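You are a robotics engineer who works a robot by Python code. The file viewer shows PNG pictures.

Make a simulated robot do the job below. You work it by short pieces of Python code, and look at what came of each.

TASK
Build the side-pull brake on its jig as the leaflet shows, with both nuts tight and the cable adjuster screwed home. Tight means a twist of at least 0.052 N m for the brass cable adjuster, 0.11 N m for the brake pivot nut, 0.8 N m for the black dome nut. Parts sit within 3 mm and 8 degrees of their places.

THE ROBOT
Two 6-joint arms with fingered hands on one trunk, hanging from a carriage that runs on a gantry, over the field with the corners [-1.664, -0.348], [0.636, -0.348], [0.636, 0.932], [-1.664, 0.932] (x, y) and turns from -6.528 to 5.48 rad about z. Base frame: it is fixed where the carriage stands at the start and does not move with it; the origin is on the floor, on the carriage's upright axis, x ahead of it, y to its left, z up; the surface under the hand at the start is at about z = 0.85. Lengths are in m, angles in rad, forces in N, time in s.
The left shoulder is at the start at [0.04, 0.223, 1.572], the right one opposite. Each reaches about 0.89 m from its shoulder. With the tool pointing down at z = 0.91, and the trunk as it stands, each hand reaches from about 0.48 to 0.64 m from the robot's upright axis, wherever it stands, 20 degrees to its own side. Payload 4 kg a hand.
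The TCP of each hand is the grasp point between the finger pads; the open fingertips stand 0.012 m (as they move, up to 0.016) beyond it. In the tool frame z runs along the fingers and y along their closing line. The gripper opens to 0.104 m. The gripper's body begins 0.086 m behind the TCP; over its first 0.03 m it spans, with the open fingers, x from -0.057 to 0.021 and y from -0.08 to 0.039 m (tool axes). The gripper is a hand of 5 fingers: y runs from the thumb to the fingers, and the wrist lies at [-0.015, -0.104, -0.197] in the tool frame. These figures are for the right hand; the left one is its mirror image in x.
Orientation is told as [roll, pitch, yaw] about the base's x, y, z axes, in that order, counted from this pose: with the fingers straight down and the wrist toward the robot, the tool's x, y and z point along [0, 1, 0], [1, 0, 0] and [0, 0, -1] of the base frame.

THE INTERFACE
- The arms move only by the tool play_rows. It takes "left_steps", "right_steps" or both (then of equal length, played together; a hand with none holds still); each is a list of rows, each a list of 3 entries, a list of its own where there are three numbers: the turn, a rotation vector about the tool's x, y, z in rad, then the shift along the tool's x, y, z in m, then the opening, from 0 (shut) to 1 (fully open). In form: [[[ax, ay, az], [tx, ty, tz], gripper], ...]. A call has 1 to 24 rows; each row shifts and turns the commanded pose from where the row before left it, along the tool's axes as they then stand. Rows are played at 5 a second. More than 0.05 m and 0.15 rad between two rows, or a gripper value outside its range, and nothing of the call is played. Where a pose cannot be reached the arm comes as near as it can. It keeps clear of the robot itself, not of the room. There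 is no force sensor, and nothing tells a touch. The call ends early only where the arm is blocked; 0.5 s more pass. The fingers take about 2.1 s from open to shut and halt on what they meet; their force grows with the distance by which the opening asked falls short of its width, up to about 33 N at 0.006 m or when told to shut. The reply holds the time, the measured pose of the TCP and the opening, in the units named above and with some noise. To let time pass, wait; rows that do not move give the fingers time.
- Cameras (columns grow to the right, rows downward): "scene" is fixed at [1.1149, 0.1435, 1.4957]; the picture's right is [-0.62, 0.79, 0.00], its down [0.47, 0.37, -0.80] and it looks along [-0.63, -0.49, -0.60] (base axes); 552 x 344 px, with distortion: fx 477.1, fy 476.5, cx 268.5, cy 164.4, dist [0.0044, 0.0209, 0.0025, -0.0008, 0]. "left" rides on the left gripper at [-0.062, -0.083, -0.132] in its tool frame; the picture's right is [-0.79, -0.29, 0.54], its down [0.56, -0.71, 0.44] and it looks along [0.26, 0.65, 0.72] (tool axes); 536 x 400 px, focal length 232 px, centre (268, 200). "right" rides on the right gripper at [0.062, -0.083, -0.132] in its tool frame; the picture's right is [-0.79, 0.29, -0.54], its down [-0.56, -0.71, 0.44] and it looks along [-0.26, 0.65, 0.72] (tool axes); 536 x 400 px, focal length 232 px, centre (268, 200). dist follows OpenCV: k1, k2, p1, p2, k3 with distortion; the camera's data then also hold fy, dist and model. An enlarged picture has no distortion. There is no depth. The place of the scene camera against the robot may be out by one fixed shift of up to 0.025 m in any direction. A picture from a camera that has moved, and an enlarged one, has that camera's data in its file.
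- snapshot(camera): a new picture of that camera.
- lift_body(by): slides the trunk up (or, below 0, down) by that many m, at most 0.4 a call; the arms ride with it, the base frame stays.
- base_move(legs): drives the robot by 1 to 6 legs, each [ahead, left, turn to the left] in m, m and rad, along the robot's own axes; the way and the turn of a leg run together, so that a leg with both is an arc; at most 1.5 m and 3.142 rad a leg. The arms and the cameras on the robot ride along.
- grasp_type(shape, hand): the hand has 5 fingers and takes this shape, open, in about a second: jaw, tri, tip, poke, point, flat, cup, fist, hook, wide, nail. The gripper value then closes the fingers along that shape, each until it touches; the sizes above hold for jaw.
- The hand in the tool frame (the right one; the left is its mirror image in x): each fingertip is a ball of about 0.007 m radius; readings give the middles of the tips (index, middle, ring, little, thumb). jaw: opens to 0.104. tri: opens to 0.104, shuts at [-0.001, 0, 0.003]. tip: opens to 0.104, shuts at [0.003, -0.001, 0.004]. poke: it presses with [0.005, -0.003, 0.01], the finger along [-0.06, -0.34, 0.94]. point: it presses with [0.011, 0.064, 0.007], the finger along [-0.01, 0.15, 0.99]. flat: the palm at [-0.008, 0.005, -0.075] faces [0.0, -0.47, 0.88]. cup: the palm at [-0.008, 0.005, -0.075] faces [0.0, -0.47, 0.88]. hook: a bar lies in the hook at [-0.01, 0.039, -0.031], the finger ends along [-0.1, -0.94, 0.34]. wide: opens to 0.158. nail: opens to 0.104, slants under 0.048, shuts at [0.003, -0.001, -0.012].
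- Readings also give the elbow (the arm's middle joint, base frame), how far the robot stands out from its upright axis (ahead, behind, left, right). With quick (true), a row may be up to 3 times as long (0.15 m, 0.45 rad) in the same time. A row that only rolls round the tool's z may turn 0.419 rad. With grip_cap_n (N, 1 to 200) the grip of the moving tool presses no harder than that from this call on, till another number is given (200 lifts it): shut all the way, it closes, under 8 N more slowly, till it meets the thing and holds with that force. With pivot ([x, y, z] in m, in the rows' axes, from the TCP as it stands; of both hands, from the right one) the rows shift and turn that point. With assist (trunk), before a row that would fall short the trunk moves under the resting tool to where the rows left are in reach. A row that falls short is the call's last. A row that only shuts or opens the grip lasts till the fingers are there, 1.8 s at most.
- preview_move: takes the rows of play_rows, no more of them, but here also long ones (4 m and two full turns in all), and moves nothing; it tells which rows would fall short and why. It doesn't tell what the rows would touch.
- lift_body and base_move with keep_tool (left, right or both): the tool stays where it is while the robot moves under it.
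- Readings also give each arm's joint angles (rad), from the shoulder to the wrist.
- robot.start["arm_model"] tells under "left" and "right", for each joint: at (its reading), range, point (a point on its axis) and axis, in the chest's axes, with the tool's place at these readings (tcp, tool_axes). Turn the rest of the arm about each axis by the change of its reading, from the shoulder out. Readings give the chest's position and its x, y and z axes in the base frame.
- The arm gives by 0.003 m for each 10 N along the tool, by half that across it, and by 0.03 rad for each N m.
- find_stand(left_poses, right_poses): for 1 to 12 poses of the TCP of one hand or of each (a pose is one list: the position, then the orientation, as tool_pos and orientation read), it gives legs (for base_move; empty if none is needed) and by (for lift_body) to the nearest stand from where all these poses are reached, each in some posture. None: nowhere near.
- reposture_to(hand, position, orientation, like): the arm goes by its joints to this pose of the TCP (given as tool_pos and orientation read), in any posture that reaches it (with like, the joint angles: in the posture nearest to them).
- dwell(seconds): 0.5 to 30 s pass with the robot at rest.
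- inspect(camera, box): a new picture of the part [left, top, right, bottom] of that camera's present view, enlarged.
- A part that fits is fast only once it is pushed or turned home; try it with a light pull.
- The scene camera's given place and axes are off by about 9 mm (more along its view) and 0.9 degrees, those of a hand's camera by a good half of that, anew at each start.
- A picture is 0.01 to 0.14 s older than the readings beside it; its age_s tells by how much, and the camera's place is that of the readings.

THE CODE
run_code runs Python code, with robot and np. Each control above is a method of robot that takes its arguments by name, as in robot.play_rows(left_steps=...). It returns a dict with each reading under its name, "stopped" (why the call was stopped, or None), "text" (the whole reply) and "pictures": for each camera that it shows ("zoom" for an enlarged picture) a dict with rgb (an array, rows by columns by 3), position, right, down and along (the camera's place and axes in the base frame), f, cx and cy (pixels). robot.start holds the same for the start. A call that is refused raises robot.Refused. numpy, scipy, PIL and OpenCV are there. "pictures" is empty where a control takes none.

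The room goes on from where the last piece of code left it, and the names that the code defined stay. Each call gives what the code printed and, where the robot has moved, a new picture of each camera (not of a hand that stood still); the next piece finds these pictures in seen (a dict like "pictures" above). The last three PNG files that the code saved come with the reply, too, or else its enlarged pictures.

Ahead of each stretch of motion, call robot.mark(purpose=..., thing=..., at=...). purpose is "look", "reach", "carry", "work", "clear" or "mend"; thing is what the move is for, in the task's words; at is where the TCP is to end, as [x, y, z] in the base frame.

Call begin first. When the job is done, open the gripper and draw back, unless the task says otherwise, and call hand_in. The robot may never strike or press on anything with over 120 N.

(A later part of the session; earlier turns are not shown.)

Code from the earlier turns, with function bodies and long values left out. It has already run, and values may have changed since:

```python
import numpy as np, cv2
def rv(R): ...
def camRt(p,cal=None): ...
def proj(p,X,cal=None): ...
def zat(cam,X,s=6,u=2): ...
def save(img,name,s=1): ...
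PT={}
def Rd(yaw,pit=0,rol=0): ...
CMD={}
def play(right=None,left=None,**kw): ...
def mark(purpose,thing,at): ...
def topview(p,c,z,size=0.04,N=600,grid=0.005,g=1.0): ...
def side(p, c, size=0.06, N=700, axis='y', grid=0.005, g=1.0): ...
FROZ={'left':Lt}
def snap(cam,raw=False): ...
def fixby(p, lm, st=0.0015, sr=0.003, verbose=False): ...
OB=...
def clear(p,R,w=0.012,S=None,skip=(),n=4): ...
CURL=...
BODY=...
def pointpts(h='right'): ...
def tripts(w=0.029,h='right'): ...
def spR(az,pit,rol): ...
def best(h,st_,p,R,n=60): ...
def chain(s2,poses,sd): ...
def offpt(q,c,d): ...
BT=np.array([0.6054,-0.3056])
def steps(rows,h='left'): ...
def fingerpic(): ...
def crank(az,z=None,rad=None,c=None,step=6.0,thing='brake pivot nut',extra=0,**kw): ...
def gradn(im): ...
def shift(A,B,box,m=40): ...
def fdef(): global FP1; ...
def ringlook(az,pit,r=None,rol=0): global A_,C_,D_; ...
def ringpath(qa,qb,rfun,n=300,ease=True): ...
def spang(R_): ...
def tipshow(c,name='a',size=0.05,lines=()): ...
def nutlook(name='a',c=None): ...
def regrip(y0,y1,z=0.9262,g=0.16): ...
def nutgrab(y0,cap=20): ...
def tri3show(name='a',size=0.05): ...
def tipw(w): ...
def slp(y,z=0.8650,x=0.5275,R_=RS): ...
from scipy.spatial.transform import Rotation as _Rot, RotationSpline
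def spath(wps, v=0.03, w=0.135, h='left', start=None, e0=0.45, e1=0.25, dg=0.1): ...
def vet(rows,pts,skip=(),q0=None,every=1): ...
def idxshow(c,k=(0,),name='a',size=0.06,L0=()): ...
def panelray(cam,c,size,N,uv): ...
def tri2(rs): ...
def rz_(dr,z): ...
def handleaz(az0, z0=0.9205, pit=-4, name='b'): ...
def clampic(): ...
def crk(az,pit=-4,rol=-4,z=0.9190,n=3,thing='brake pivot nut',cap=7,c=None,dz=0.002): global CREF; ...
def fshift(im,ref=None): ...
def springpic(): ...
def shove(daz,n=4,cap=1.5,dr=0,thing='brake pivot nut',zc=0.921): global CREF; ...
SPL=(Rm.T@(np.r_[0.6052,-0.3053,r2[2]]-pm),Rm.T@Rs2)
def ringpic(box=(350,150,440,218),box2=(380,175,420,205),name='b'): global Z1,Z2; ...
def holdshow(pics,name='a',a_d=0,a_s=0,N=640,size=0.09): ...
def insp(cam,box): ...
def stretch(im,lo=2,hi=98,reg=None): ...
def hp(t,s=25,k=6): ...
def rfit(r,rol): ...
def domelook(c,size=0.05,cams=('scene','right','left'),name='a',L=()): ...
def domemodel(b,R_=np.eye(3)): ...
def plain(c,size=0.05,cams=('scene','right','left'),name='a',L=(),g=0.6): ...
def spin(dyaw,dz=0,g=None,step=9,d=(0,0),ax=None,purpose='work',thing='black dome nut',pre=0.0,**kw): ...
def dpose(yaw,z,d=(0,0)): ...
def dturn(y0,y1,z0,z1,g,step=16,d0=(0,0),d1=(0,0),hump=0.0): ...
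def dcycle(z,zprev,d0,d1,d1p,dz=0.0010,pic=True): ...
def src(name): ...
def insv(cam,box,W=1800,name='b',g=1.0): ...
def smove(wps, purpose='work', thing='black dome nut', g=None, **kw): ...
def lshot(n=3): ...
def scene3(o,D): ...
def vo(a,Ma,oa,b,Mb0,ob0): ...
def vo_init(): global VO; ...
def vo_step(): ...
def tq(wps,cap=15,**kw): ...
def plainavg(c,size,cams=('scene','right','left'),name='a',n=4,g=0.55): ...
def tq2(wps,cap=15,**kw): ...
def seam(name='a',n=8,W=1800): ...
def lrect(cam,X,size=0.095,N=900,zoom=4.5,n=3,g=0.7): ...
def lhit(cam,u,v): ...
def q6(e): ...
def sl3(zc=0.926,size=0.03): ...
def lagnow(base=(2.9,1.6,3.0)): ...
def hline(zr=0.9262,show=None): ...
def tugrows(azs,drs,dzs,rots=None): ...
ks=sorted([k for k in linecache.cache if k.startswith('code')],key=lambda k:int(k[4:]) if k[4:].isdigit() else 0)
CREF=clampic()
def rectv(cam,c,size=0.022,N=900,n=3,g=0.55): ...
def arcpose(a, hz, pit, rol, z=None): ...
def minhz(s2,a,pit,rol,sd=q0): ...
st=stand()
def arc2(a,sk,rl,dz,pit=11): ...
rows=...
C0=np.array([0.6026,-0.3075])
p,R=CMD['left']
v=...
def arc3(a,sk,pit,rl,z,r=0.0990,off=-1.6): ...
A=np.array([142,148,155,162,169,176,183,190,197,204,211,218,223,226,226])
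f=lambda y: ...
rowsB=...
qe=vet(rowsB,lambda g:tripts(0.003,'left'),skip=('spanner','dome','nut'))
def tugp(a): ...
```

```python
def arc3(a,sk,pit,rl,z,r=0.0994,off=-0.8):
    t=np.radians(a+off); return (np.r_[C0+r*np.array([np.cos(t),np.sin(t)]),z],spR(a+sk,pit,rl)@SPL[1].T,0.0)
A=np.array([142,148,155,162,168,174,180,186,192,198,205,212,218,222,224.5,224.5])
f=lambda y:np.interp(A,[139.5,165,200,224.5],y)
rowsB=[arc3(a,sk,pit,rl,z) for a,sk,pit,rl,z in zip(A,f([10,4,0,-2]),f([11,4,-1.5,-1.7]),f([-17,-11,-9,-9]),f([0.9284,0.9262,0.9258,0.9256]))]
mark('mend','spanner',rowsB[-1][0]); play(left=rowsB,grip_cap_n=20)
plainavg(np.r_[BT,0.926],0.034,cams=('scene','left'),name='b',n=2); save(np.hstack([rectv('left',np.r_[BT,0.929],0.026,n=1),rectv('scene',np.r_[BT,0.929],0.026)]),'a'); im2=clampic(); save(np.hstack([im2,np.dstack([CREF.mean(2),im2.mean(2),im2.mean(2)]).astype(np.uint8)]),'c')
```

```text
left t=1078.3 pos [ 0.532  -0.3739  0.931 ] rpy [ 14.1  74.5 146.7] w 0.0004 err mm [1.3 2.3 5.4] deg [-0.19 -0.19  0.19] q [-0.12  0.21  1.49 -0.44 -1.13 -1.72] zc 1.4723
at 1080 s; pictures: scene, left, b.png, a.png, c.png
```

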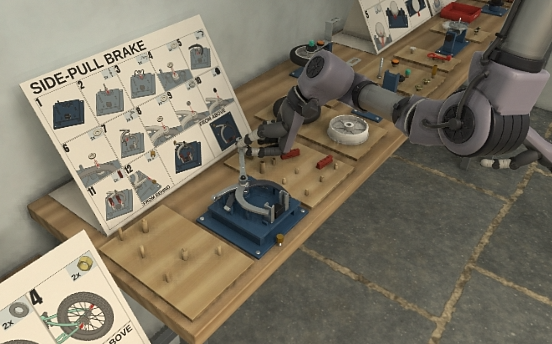

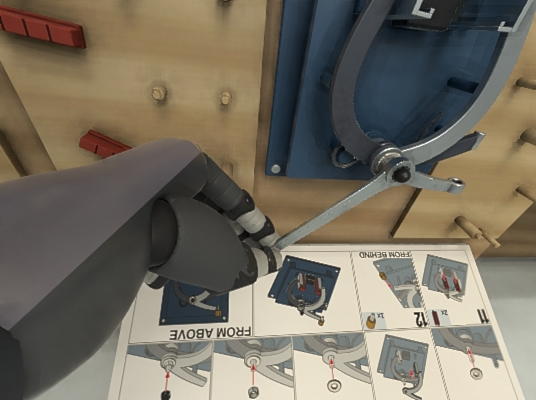

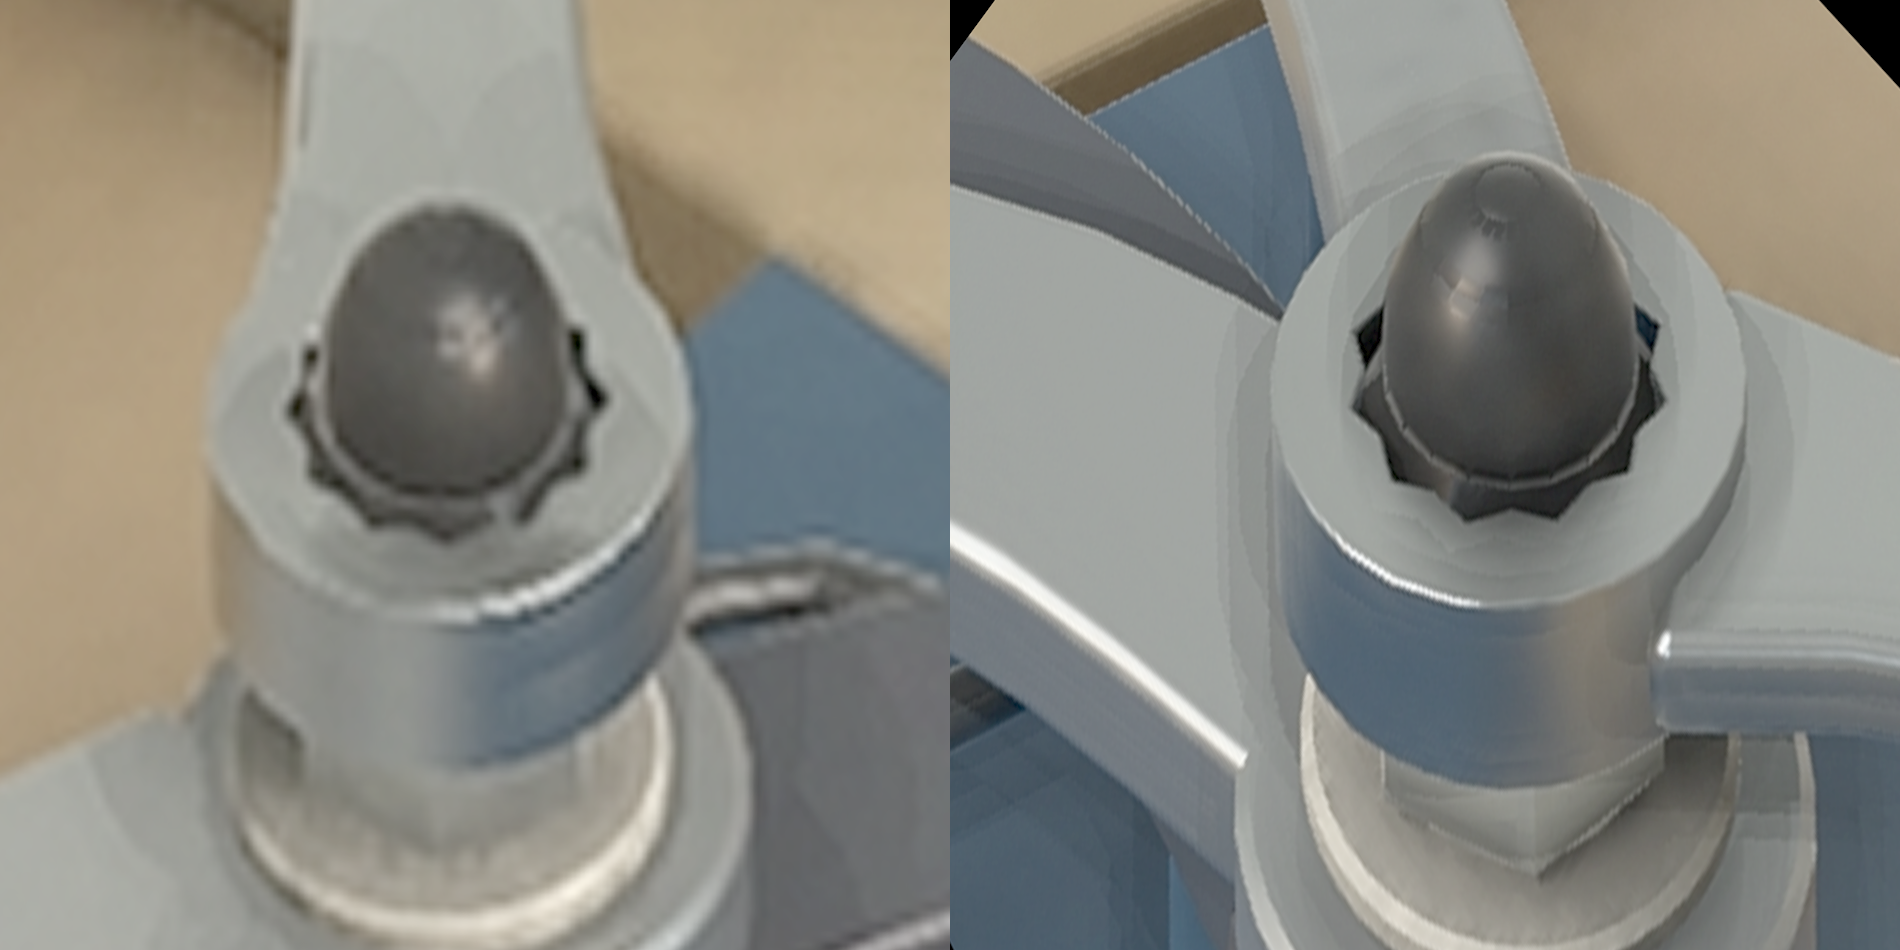

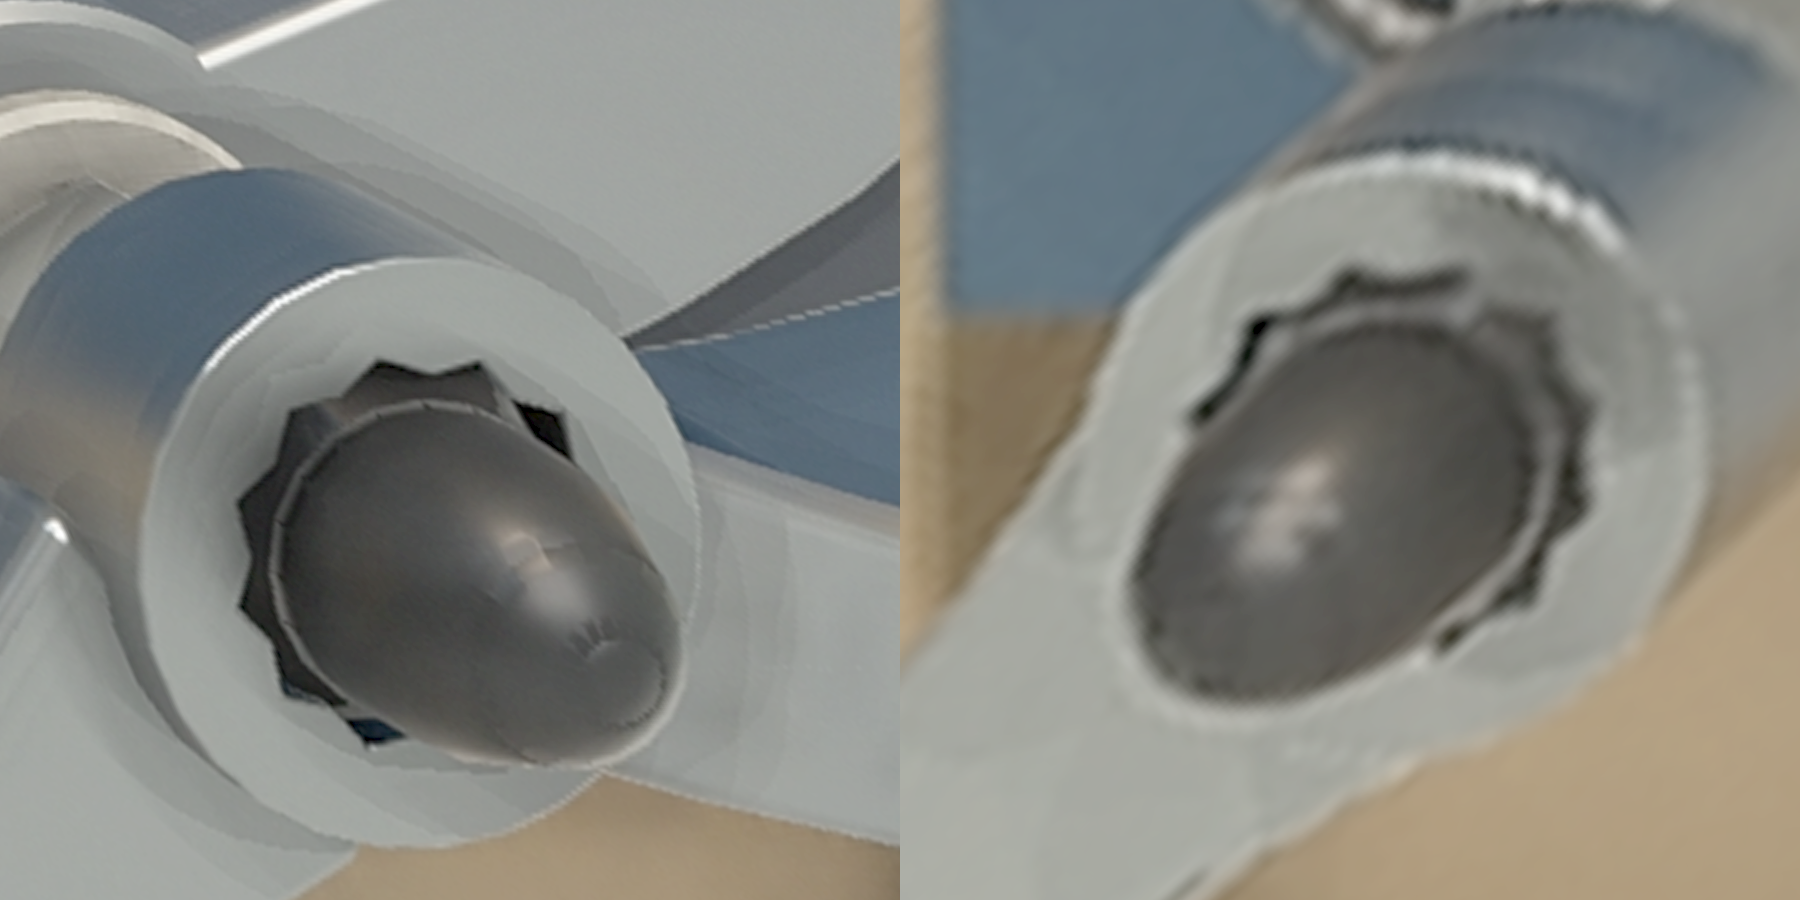

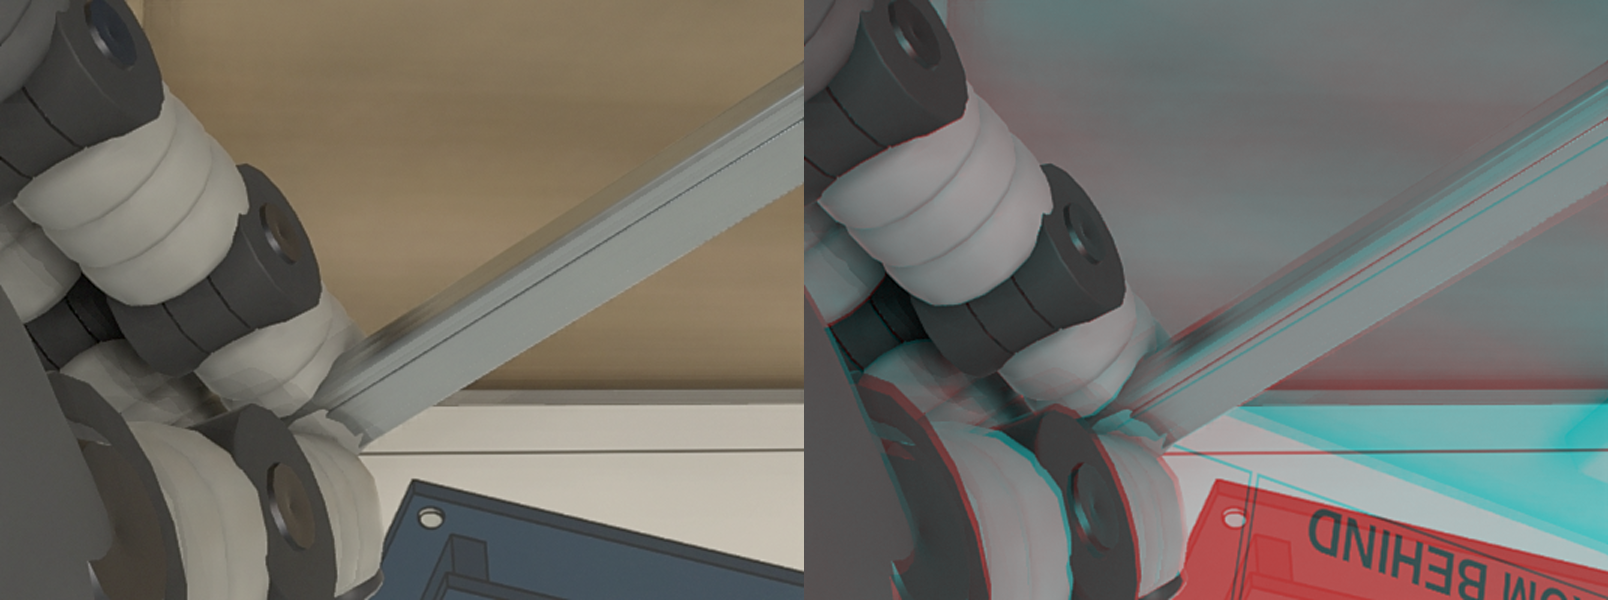

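```python
import linecache
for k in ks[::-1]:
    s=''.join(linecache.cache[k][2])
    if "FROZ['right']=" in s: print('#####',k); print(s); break
src('samepose'); src('ovl'); src('zz')
```

```text
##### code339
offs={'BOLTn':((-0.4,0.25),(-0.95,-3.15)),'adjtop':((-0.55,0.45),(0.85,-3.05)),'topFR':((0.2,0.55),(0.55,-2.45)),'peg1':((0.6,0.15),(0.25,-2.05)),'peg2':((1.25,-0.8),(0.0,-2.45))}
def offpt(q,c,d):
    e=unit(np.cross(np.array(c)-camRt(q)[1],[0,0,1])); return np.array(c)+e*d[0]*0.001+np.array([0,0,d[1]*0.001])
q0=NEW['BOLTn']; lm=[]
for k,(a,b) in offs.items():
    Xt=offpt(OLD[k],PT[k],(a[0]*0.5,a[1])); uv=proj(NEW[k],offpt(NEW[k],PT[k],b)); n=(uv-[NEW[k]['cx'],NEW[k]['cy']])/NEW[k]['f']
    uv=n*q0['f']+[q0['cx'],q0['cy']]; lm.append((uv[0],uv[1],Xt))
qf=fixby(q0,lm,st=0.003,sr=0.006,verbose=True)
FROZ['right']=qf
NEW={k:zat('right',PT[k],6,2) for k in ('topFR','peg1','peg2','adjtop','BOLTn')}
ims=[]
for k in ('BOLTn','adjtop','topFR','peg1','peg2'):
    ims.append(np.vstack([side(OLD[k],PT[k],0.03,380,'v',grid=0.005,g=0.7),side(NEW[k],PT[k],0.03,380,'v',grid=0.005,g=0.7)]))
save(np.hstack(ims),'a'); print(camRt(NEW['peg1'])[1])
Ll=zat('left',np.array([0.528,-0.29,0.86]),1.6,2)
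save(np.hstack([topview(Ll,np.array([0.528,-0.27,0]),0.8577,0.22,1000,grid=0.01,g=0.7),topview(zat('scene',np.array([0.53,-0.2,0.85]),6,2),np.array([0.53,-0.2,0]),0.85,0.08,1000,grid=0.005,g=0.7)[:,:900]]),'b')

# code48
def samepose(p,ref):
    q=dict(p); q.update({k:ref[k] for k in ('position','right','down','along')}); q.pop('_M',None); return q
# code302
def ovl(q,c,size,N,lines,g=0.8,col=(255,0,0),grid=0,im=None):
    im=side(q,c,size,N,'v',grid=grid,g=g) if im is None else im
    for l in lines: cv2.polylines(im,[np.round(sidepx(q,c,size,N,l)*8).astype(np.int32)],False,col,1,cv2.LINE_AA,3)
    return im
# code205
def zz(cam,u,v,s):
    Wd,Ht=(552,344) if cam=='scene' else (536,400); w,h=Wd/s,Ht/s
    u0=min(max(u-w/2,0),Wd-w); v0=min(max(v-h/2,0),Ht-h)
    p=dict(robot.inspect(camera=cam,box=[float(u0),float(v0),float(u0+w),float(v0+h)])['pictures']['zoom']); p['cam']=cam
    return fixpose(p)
at 1080 s; pictures: none, as the robot has not moved
```

```python
FROZold=FROZ['right']; stold=(0.2452,0.1983,np.radians(-101.5),1.474)
raws=[snap('right',raw=True) for _ in range(6)]
pos=np.mean([r_['position'] for r_ in raws],0); M=_Rot.from_matrix([np.stack([r_['right'],r_['down'],r_['along']],1) for r_ in raws]).mean().as_matrix()
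# carry the former correction over in the camera's own axes
M0=np.stack([FROZold[k] for k in ('right','down','along')],1); print(pos,FROZold['position'],np.degrees(rv(M@M0.T)))
FROZ['right']=dict(position=pos,right=M[:,0],down=M[:,1],along=M[:,2])
PT['nutc']=np.r_[BT,0.9187]; LMK=('nutc','adjtop','topFR','peg1','peg2','peg3')
NEW={k:zat('right',PT[k],6,2) for k in LMK}
save(np.vstack([np.hstack([side(NEW[k],PT[k],0.03,630,'v',grid=0.005,g=0.7) for k in LMK[i:i+3]]) for i in (0,3)]),'a')
```

```text
[0.1869 0.1745 0.8963] [0.1915 0.1631 0.8968] [ -0.25     0.3372 -14.4324]
at 1080 s; pictures: a.png
```

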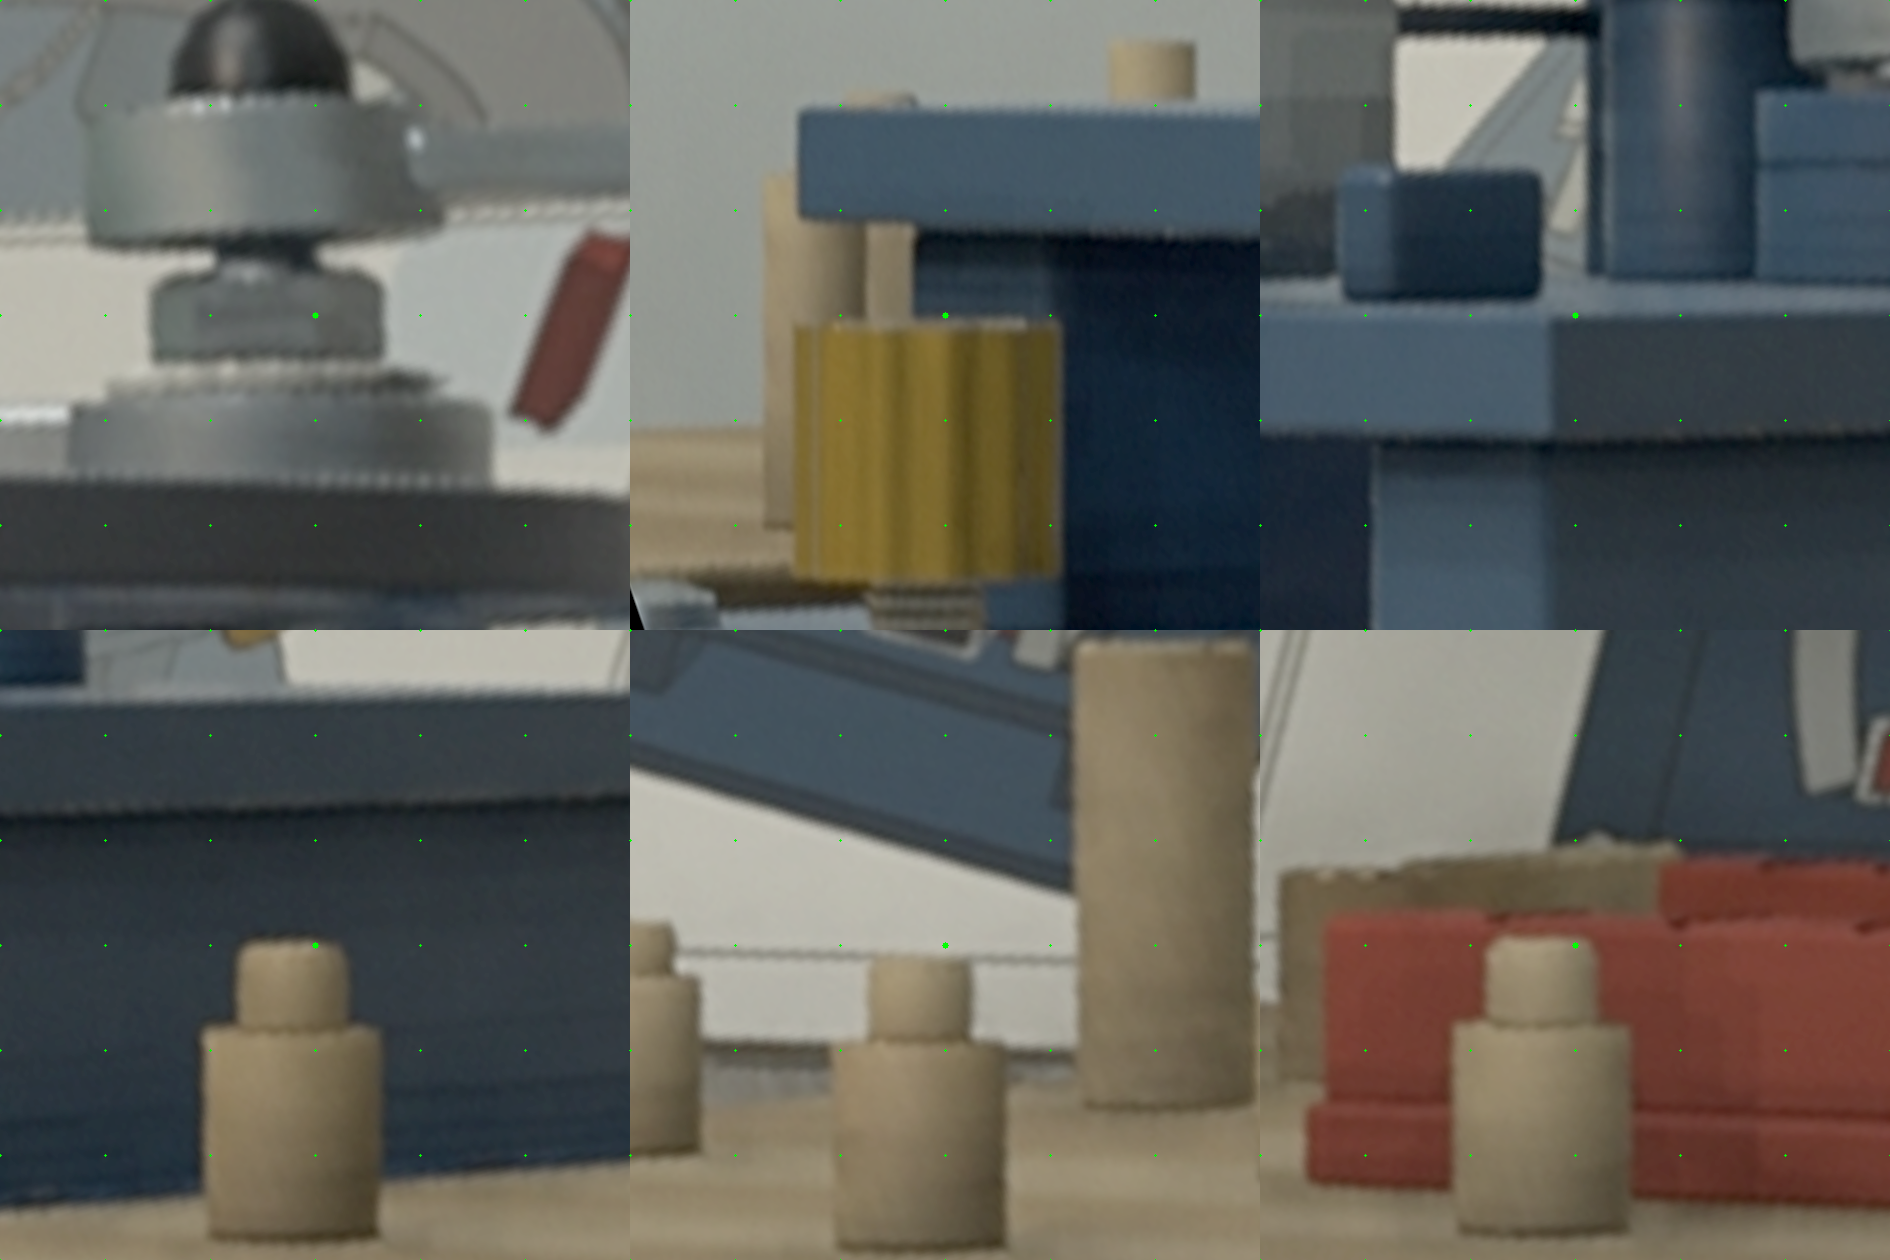

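```python
offs={'adjtop':((-0.27,0.45),(-0.8,-0.25)),'topFR':((0.1,0.55),(-1.05,-0.1)),'peg1':((0.3,0.15),(-1.1,0.3)),'peg2':((0.6,-0.8),(-1.2,-0.5)),'peg3':((0.4,0.0),(-1.6,0.4))}
q0=NEW['topFR']; lm=[]
for k,(a,b) in offs.items():
    Xt=offpt(NEW[k],PT[k],a); uv=proj(NEW[k],offpt(NEW[k],PT[k],b)); n=(uv-[NEW[k]['cx'],NEW[k]['cy']])/NEW[k]['f']
    # each enlarged picture has its own axes only if re-aimed; go through the world ray to be safe
    M_,o_=camRt(NEW[k]); w_=o_+M_@np.r_[n,1]*0.5; uv=proj(q0,w_); lm.append((uv[0],uv[1],Xt))
FROZ['right']=fixby(q0,lm,st=0.002,sr=0.006,verbose=True)
plainavg(np.r_[BT,0.9225],0.024,cams=('scene','right'),name='b',n=6)
```

```text
fix [ 0.0025 -0.0042  0.0006 -0.0033  0.0013 -0.0001] [-0.1 -0.   0.1 -0.3 -0.1  0.2  0.1  0.1  0.  -0. ]
at 1080 s; pictures: b.png
```

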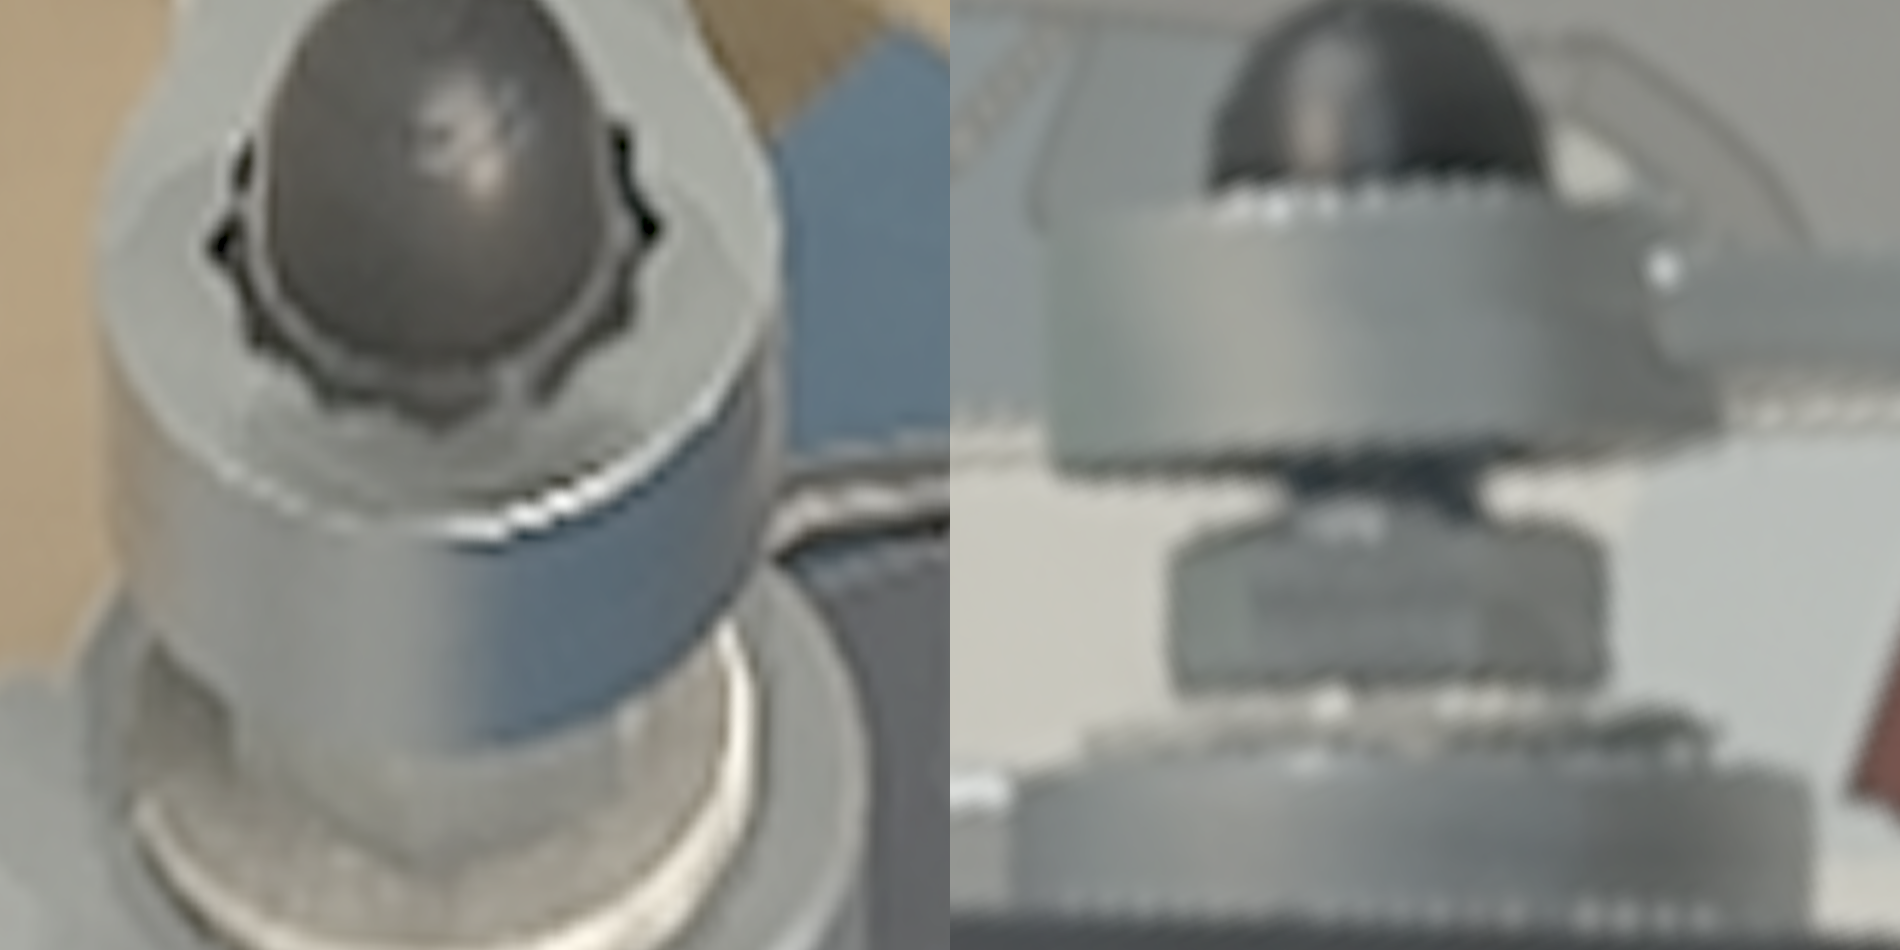

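```python
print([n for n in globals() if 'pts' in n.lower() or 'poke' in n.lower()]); src('Rd'); src('caps'); print(CURL,BODY); src('flippath'); src('resample')
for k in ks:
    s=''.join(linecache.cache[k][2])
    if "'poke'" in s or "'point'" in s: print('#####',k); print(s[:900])
```

```text
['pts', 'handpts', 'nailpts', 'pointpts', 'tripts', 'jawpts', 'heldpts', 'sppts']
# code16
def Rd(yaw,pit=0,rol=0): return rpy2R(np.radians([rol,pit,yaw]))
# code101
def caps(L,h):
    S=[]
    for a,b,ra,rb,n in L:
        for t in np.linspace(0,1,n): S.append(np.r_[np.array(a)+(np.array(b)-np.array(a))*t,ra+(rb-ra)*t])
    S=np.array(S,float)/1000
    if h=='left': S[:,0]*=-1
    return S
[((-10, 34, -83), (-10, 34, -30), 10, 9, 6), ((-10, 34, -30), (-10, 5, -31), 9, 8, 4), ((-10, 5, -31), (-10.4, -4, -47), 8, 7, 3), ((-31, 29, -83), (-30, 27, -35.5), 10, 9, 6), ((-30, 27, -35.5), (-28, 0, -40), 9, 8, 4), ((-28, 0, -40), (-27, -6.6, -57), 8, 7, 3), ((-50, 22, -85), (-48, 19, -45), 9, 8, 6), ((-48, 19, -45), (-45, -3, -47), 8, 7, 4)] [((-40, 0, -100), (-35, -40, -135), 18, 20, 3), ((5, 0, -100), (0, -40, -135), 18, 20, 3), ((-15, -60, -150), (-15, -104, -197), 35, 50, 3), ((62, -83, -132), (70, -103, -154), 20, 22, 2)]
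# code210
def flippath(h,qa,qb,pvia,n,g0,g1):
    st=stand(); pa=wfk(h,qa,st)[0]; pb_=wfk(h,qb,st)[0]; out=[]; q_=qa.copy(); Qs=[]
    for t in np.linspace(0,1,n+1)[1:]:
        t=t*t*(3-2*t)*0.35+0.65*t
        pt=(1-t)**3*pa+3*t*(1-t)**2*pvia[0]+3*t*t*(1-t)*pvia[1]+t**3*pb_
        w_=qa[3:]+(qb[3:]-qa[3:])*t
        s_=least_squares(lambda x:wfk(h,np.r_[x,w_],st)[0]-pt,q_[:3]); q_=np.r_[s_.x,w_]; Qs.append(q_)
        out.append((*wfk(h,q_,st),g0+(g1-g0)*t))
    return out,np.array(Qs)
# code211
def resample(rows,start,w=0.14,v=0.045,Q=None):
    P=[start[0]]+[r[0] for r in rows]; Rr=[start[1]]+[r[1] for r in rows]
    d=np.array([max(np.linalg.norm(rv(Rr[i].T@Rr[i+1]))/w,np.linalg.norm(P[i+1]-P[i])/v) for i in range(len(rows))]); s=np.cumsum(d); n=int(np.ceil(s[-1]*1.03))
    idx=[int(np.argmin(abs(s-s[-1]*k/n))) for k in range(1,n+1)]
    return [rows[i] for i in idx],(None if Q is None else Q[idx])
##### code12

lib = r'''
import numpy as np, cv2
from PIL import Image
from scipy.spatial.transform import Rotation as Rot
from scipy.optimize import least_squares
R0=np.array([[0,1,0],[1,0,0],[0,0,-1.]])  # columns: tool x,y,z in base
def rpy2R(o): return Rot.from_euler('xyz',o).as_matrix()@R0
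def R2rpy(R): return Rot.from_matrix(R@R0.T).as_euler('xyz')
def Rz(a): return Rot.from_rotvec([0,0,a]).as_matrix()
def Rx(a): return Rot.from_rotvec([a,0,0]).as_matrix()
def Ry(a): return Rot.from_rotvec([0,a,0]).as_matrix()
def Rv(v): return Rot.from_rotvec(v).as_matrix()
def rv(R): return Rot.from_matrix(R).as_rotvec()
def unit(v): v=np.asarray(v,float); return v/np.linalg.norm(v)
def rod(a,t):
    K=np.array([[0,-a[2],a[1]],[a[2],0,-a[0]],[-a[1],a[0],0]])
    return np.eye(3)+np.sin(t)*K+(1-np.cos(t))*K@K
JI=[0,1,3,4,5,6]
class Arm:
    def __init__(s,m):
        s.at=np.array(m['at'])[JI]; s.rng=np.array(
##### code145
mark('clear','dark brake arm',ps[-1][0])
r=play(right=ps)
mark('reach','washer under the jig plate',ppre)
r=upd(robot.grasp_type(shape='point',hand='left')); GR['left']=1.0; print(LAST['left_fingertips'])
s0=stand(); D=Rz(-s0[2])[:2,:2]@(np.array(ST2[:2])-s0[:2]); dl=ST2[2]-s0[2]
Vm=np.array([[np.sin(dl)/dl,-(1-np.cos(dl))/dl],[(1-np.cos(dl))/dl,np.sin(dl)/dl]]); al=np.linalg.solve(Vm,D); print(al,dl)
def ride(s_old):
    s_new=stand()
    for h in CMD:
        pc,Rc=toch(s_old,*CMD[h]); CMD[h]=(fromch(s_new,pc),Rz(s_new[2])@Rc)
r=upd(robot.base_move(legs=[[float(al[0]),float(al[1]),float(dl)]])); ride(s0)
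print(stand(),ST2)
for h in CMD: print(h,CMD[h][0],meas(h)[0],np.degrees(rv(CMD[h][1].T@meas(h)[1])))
at 1080 s; pictures: none, as the robot has not moved
```

```python
src('pointpts')
OB['dometop']=lambda X:np.hypot(np.maximum(np.linalg.norm(X[:,:2]-BT,axis=1)-0.009,0),np.maximum(X[:,2]-0.935,0))
SK=('spanner','dome','nut')
TIP=np.array([-0.011,0.063,0.0])   # ball centre of the stretched left index, to be read again
def fpose(a,R_,r=0.1048,z=0.9215,C=np.array([0.6052,-0.3060])): 
    t=np.radians(a); return np.r_[C+r*np.array([np.cos(t),np.sin(t)]),z]-R_@TIP,R_
S=pointpts('left') if pointpts.__code__.co_argcount else pointpts()
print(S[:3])
for yaw in (-30,-50,-70,-90,-110):
    R_=Rd(yaw,8.6); print(yaw,(R_@[0.01,0.15,0.99]).round(2),end=' ')
    sol=best('left',st,*fpose(200,R_))[:3]; 
    for m_,q_ in sol:
        ps=[fpose(a,R_) for a in np.arange(200,-150,-15)]; m,qe=chain(st,ps,q_); m2,_=chain(st,[fpose(5,R_,r=0.15)],chain(st,ps[:14],q_)[1])
        print('\n   ',q_.round(2),'min',round(min(m),2),'at',200-15*int(np.argmin(m)),np.round(m2,2),end='')
    print('\n   ',min(clear(*x,S=S,skip=SK,n=1)[0] for x in ps))
```

```text
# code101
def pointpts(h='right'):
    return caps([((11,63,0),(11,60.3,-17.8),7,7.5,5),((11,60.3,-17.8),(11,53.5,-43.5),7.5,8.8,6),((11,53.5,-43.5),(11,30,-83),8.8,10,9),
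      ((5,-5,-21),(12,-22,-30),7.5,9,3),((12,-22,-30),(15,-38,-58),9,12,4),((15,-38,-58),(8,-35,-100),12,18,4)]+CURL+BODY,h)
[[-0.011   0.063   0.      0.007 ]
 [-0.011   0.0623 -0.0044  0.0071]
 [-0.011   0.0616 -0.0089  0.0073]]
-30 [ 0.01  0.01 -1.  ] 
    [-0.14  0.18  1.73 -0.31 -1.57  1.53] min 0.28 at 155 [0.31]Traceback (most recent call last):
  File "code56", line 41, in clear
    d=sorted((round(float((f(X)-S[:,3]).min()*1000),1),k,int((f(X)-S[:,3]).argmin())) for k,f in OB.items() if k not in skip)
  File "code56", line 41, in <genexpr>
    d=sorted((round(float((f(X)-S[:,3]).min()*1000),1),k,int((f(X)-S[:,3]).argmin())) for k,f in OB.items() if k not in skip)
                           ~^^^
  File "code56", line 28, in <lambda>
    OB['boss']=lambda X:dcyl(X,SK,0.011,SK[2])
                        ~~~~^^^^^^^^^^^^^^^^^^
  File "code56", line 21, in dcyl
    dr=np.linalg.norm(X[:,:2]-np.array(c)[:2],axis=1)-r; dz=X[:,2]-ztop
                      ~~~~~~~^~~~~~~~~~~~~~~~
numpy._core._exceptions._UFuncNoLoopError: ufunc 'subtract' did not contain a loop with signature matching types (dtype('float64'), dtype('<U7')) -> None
at 1080 s; pictures: none, as the robot has not moved
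```

```python
import re
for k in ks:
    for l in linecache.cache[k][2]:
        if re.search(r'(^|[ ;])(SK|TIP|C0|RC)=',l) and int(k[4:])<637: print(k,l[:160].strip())
SKP=('spanner','dome','nut'); SK=PT['hexsock'].copy()
for yaw in (-30,-60,-90,-120):
    R_=Rd(yaw,8.6); print(yaw,end=' ')
    sol=best('left',st,*fpose(200,R_))[:3]; 
    for m_,q_ in sol:
        ps=[fpose(a,R_) for a in np.arange(200,-150,-15)]; m,qe=chain(st,ps,q_); m2,_=chain(st,[fpose(5,R_,r=0.15)],chain(st,ps[:14],q_)[1])
        print('\n   ',q_.round(2),'min',round(min(m),2),'at',200-15*int(np.argmin(m)),np.round(m2,2),end='')
    print('\n   ',sorted(clear(*x,S=S,skip=SKP,n=1)[0] for x in ps)[:3])
```

```text
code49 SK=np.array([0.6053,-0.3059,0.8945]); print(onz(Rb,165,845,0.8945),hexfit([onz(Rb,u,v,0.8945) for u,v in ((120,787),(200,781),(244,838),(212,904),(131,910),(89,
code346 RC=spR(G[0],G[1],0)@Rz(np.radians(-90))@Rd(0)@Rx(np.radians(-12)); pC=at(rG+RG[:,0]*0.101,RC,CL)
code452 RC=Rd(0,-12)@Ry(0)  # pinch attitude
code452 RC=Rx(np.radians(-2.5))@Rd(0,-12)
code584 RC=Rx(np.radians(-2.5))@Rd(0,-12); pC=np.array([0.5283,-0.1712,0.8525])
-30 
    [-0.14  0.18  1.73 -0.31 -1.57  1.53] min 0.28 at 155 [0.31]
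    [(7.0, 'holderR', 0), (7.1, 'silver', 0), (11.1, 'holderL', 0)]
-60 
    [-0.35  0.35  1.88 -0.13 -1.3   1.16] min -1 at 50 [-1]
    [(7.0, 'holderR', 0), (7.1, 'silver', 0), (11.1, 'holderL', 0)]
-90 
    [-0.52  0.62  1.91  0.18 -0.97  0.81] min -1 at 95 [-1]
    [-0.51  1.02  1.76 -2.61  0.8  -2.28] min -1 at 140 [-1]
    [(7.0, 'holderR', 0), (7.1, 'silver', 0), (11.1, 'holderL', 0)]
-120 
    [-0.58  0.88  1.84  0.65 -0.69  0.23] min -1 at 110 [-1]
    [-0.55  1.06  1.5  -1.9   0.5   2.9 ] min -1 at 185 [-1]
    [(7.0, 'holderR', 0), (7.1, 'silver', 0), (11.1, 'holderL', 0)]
at 1080 s; pictures: none, as the robot has not moved
```

```python
A=[221,214,207,200,195,193]
rows=[arc3(a,-1,-1.7,-9,z) for a,z in zip(A,(0.9248,0.9240,0.9235,0.9232,0.9230,0.9230))]
p_,R_,_=rows[-1]; tz=R_[:,2]
rows+=[(p_+[0,0,0.001],R_,0.10),(p_-tz*0.006+[0,0,0.0015],R_,0.16),(p_-tz*0.022+[0,0,0.002],R_,0.2),(p_-tz*0.040+[0,0,0.012],R_,0.2),(p_-tz*0.05+[0,0,0.04],R_,0.2),(p_-tz*0.052+[0,0,0.065],R_,0.2)]
vet(rows,lambda g:tripts(0.104*g+0.003,'left'),skip=SKP)
mark('mend','black dome nut',rows[5][0]); play(left=rows[:6],grip_cap_n=15); mark('clear','spanner',rows[-1][0]); play(left=rows[6:])
plainavg(np.r_[BT,0.9225],0.024,cams=('scene','right'),name='b',n=3)
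save(np.hstack([topview(zat('scene',np.r_[BT+[-0.05,-0.01],0.925],3,2),np.r_[BT+[-0.05,-0.01],0],0.9275,0.2,900,grid=0.01,g=0.7),side(zat('right',np.r_[BT+[-0.06,-0.01],0.925],3,2),np.r_[BT+[-0.06,-0.01],0.925],0.15,900,'v',grid=0.01,g=0.7)]),'a')
```

```text
12 rows, step [0.032 0.122] min margin 0.37 q end [-0.58  0.24  2.09 -0.29 -1.02 -2.17]
  clear [(6.7, 'tube2'), (9.1, 'tube2'), (12.4, 'tube2'), (16.1, 'tube2'), (19.7, 'tube2'), (20.1, 'peg4'), (18.3, 'peg4'), (19.2, 'peg4'), (25.4, 'peg4'), (38.7, 'peg1'), (64.8, 'darkarm'), (82.5, 'darkarm')]
left t=1081.7 pos [ 0.508  -0.3249  0.9258] rpy [ 13.5  74.5 115.5] w 0.0004 err mm [2.5 3.6 2.8] deg [-0.2  -0.21  0.09] q [-0.43  0.26  1.74 -0.28 -0.82 -2.13] zc 1.4722
left t=1083.5 pos [ 0.4968 -0.2763  1.0075] rpy [ 13.8  74.3 115.7] w 0.0261 err mm [1.3 3.  5.8] deg [-0.04 -0.02 -0.09] q [-0.6   0.26  2.12 -0.28 -1.04 -2.17] zc 1.4723
at 1085 s; pictures: scene, left, b.png, a.png
```

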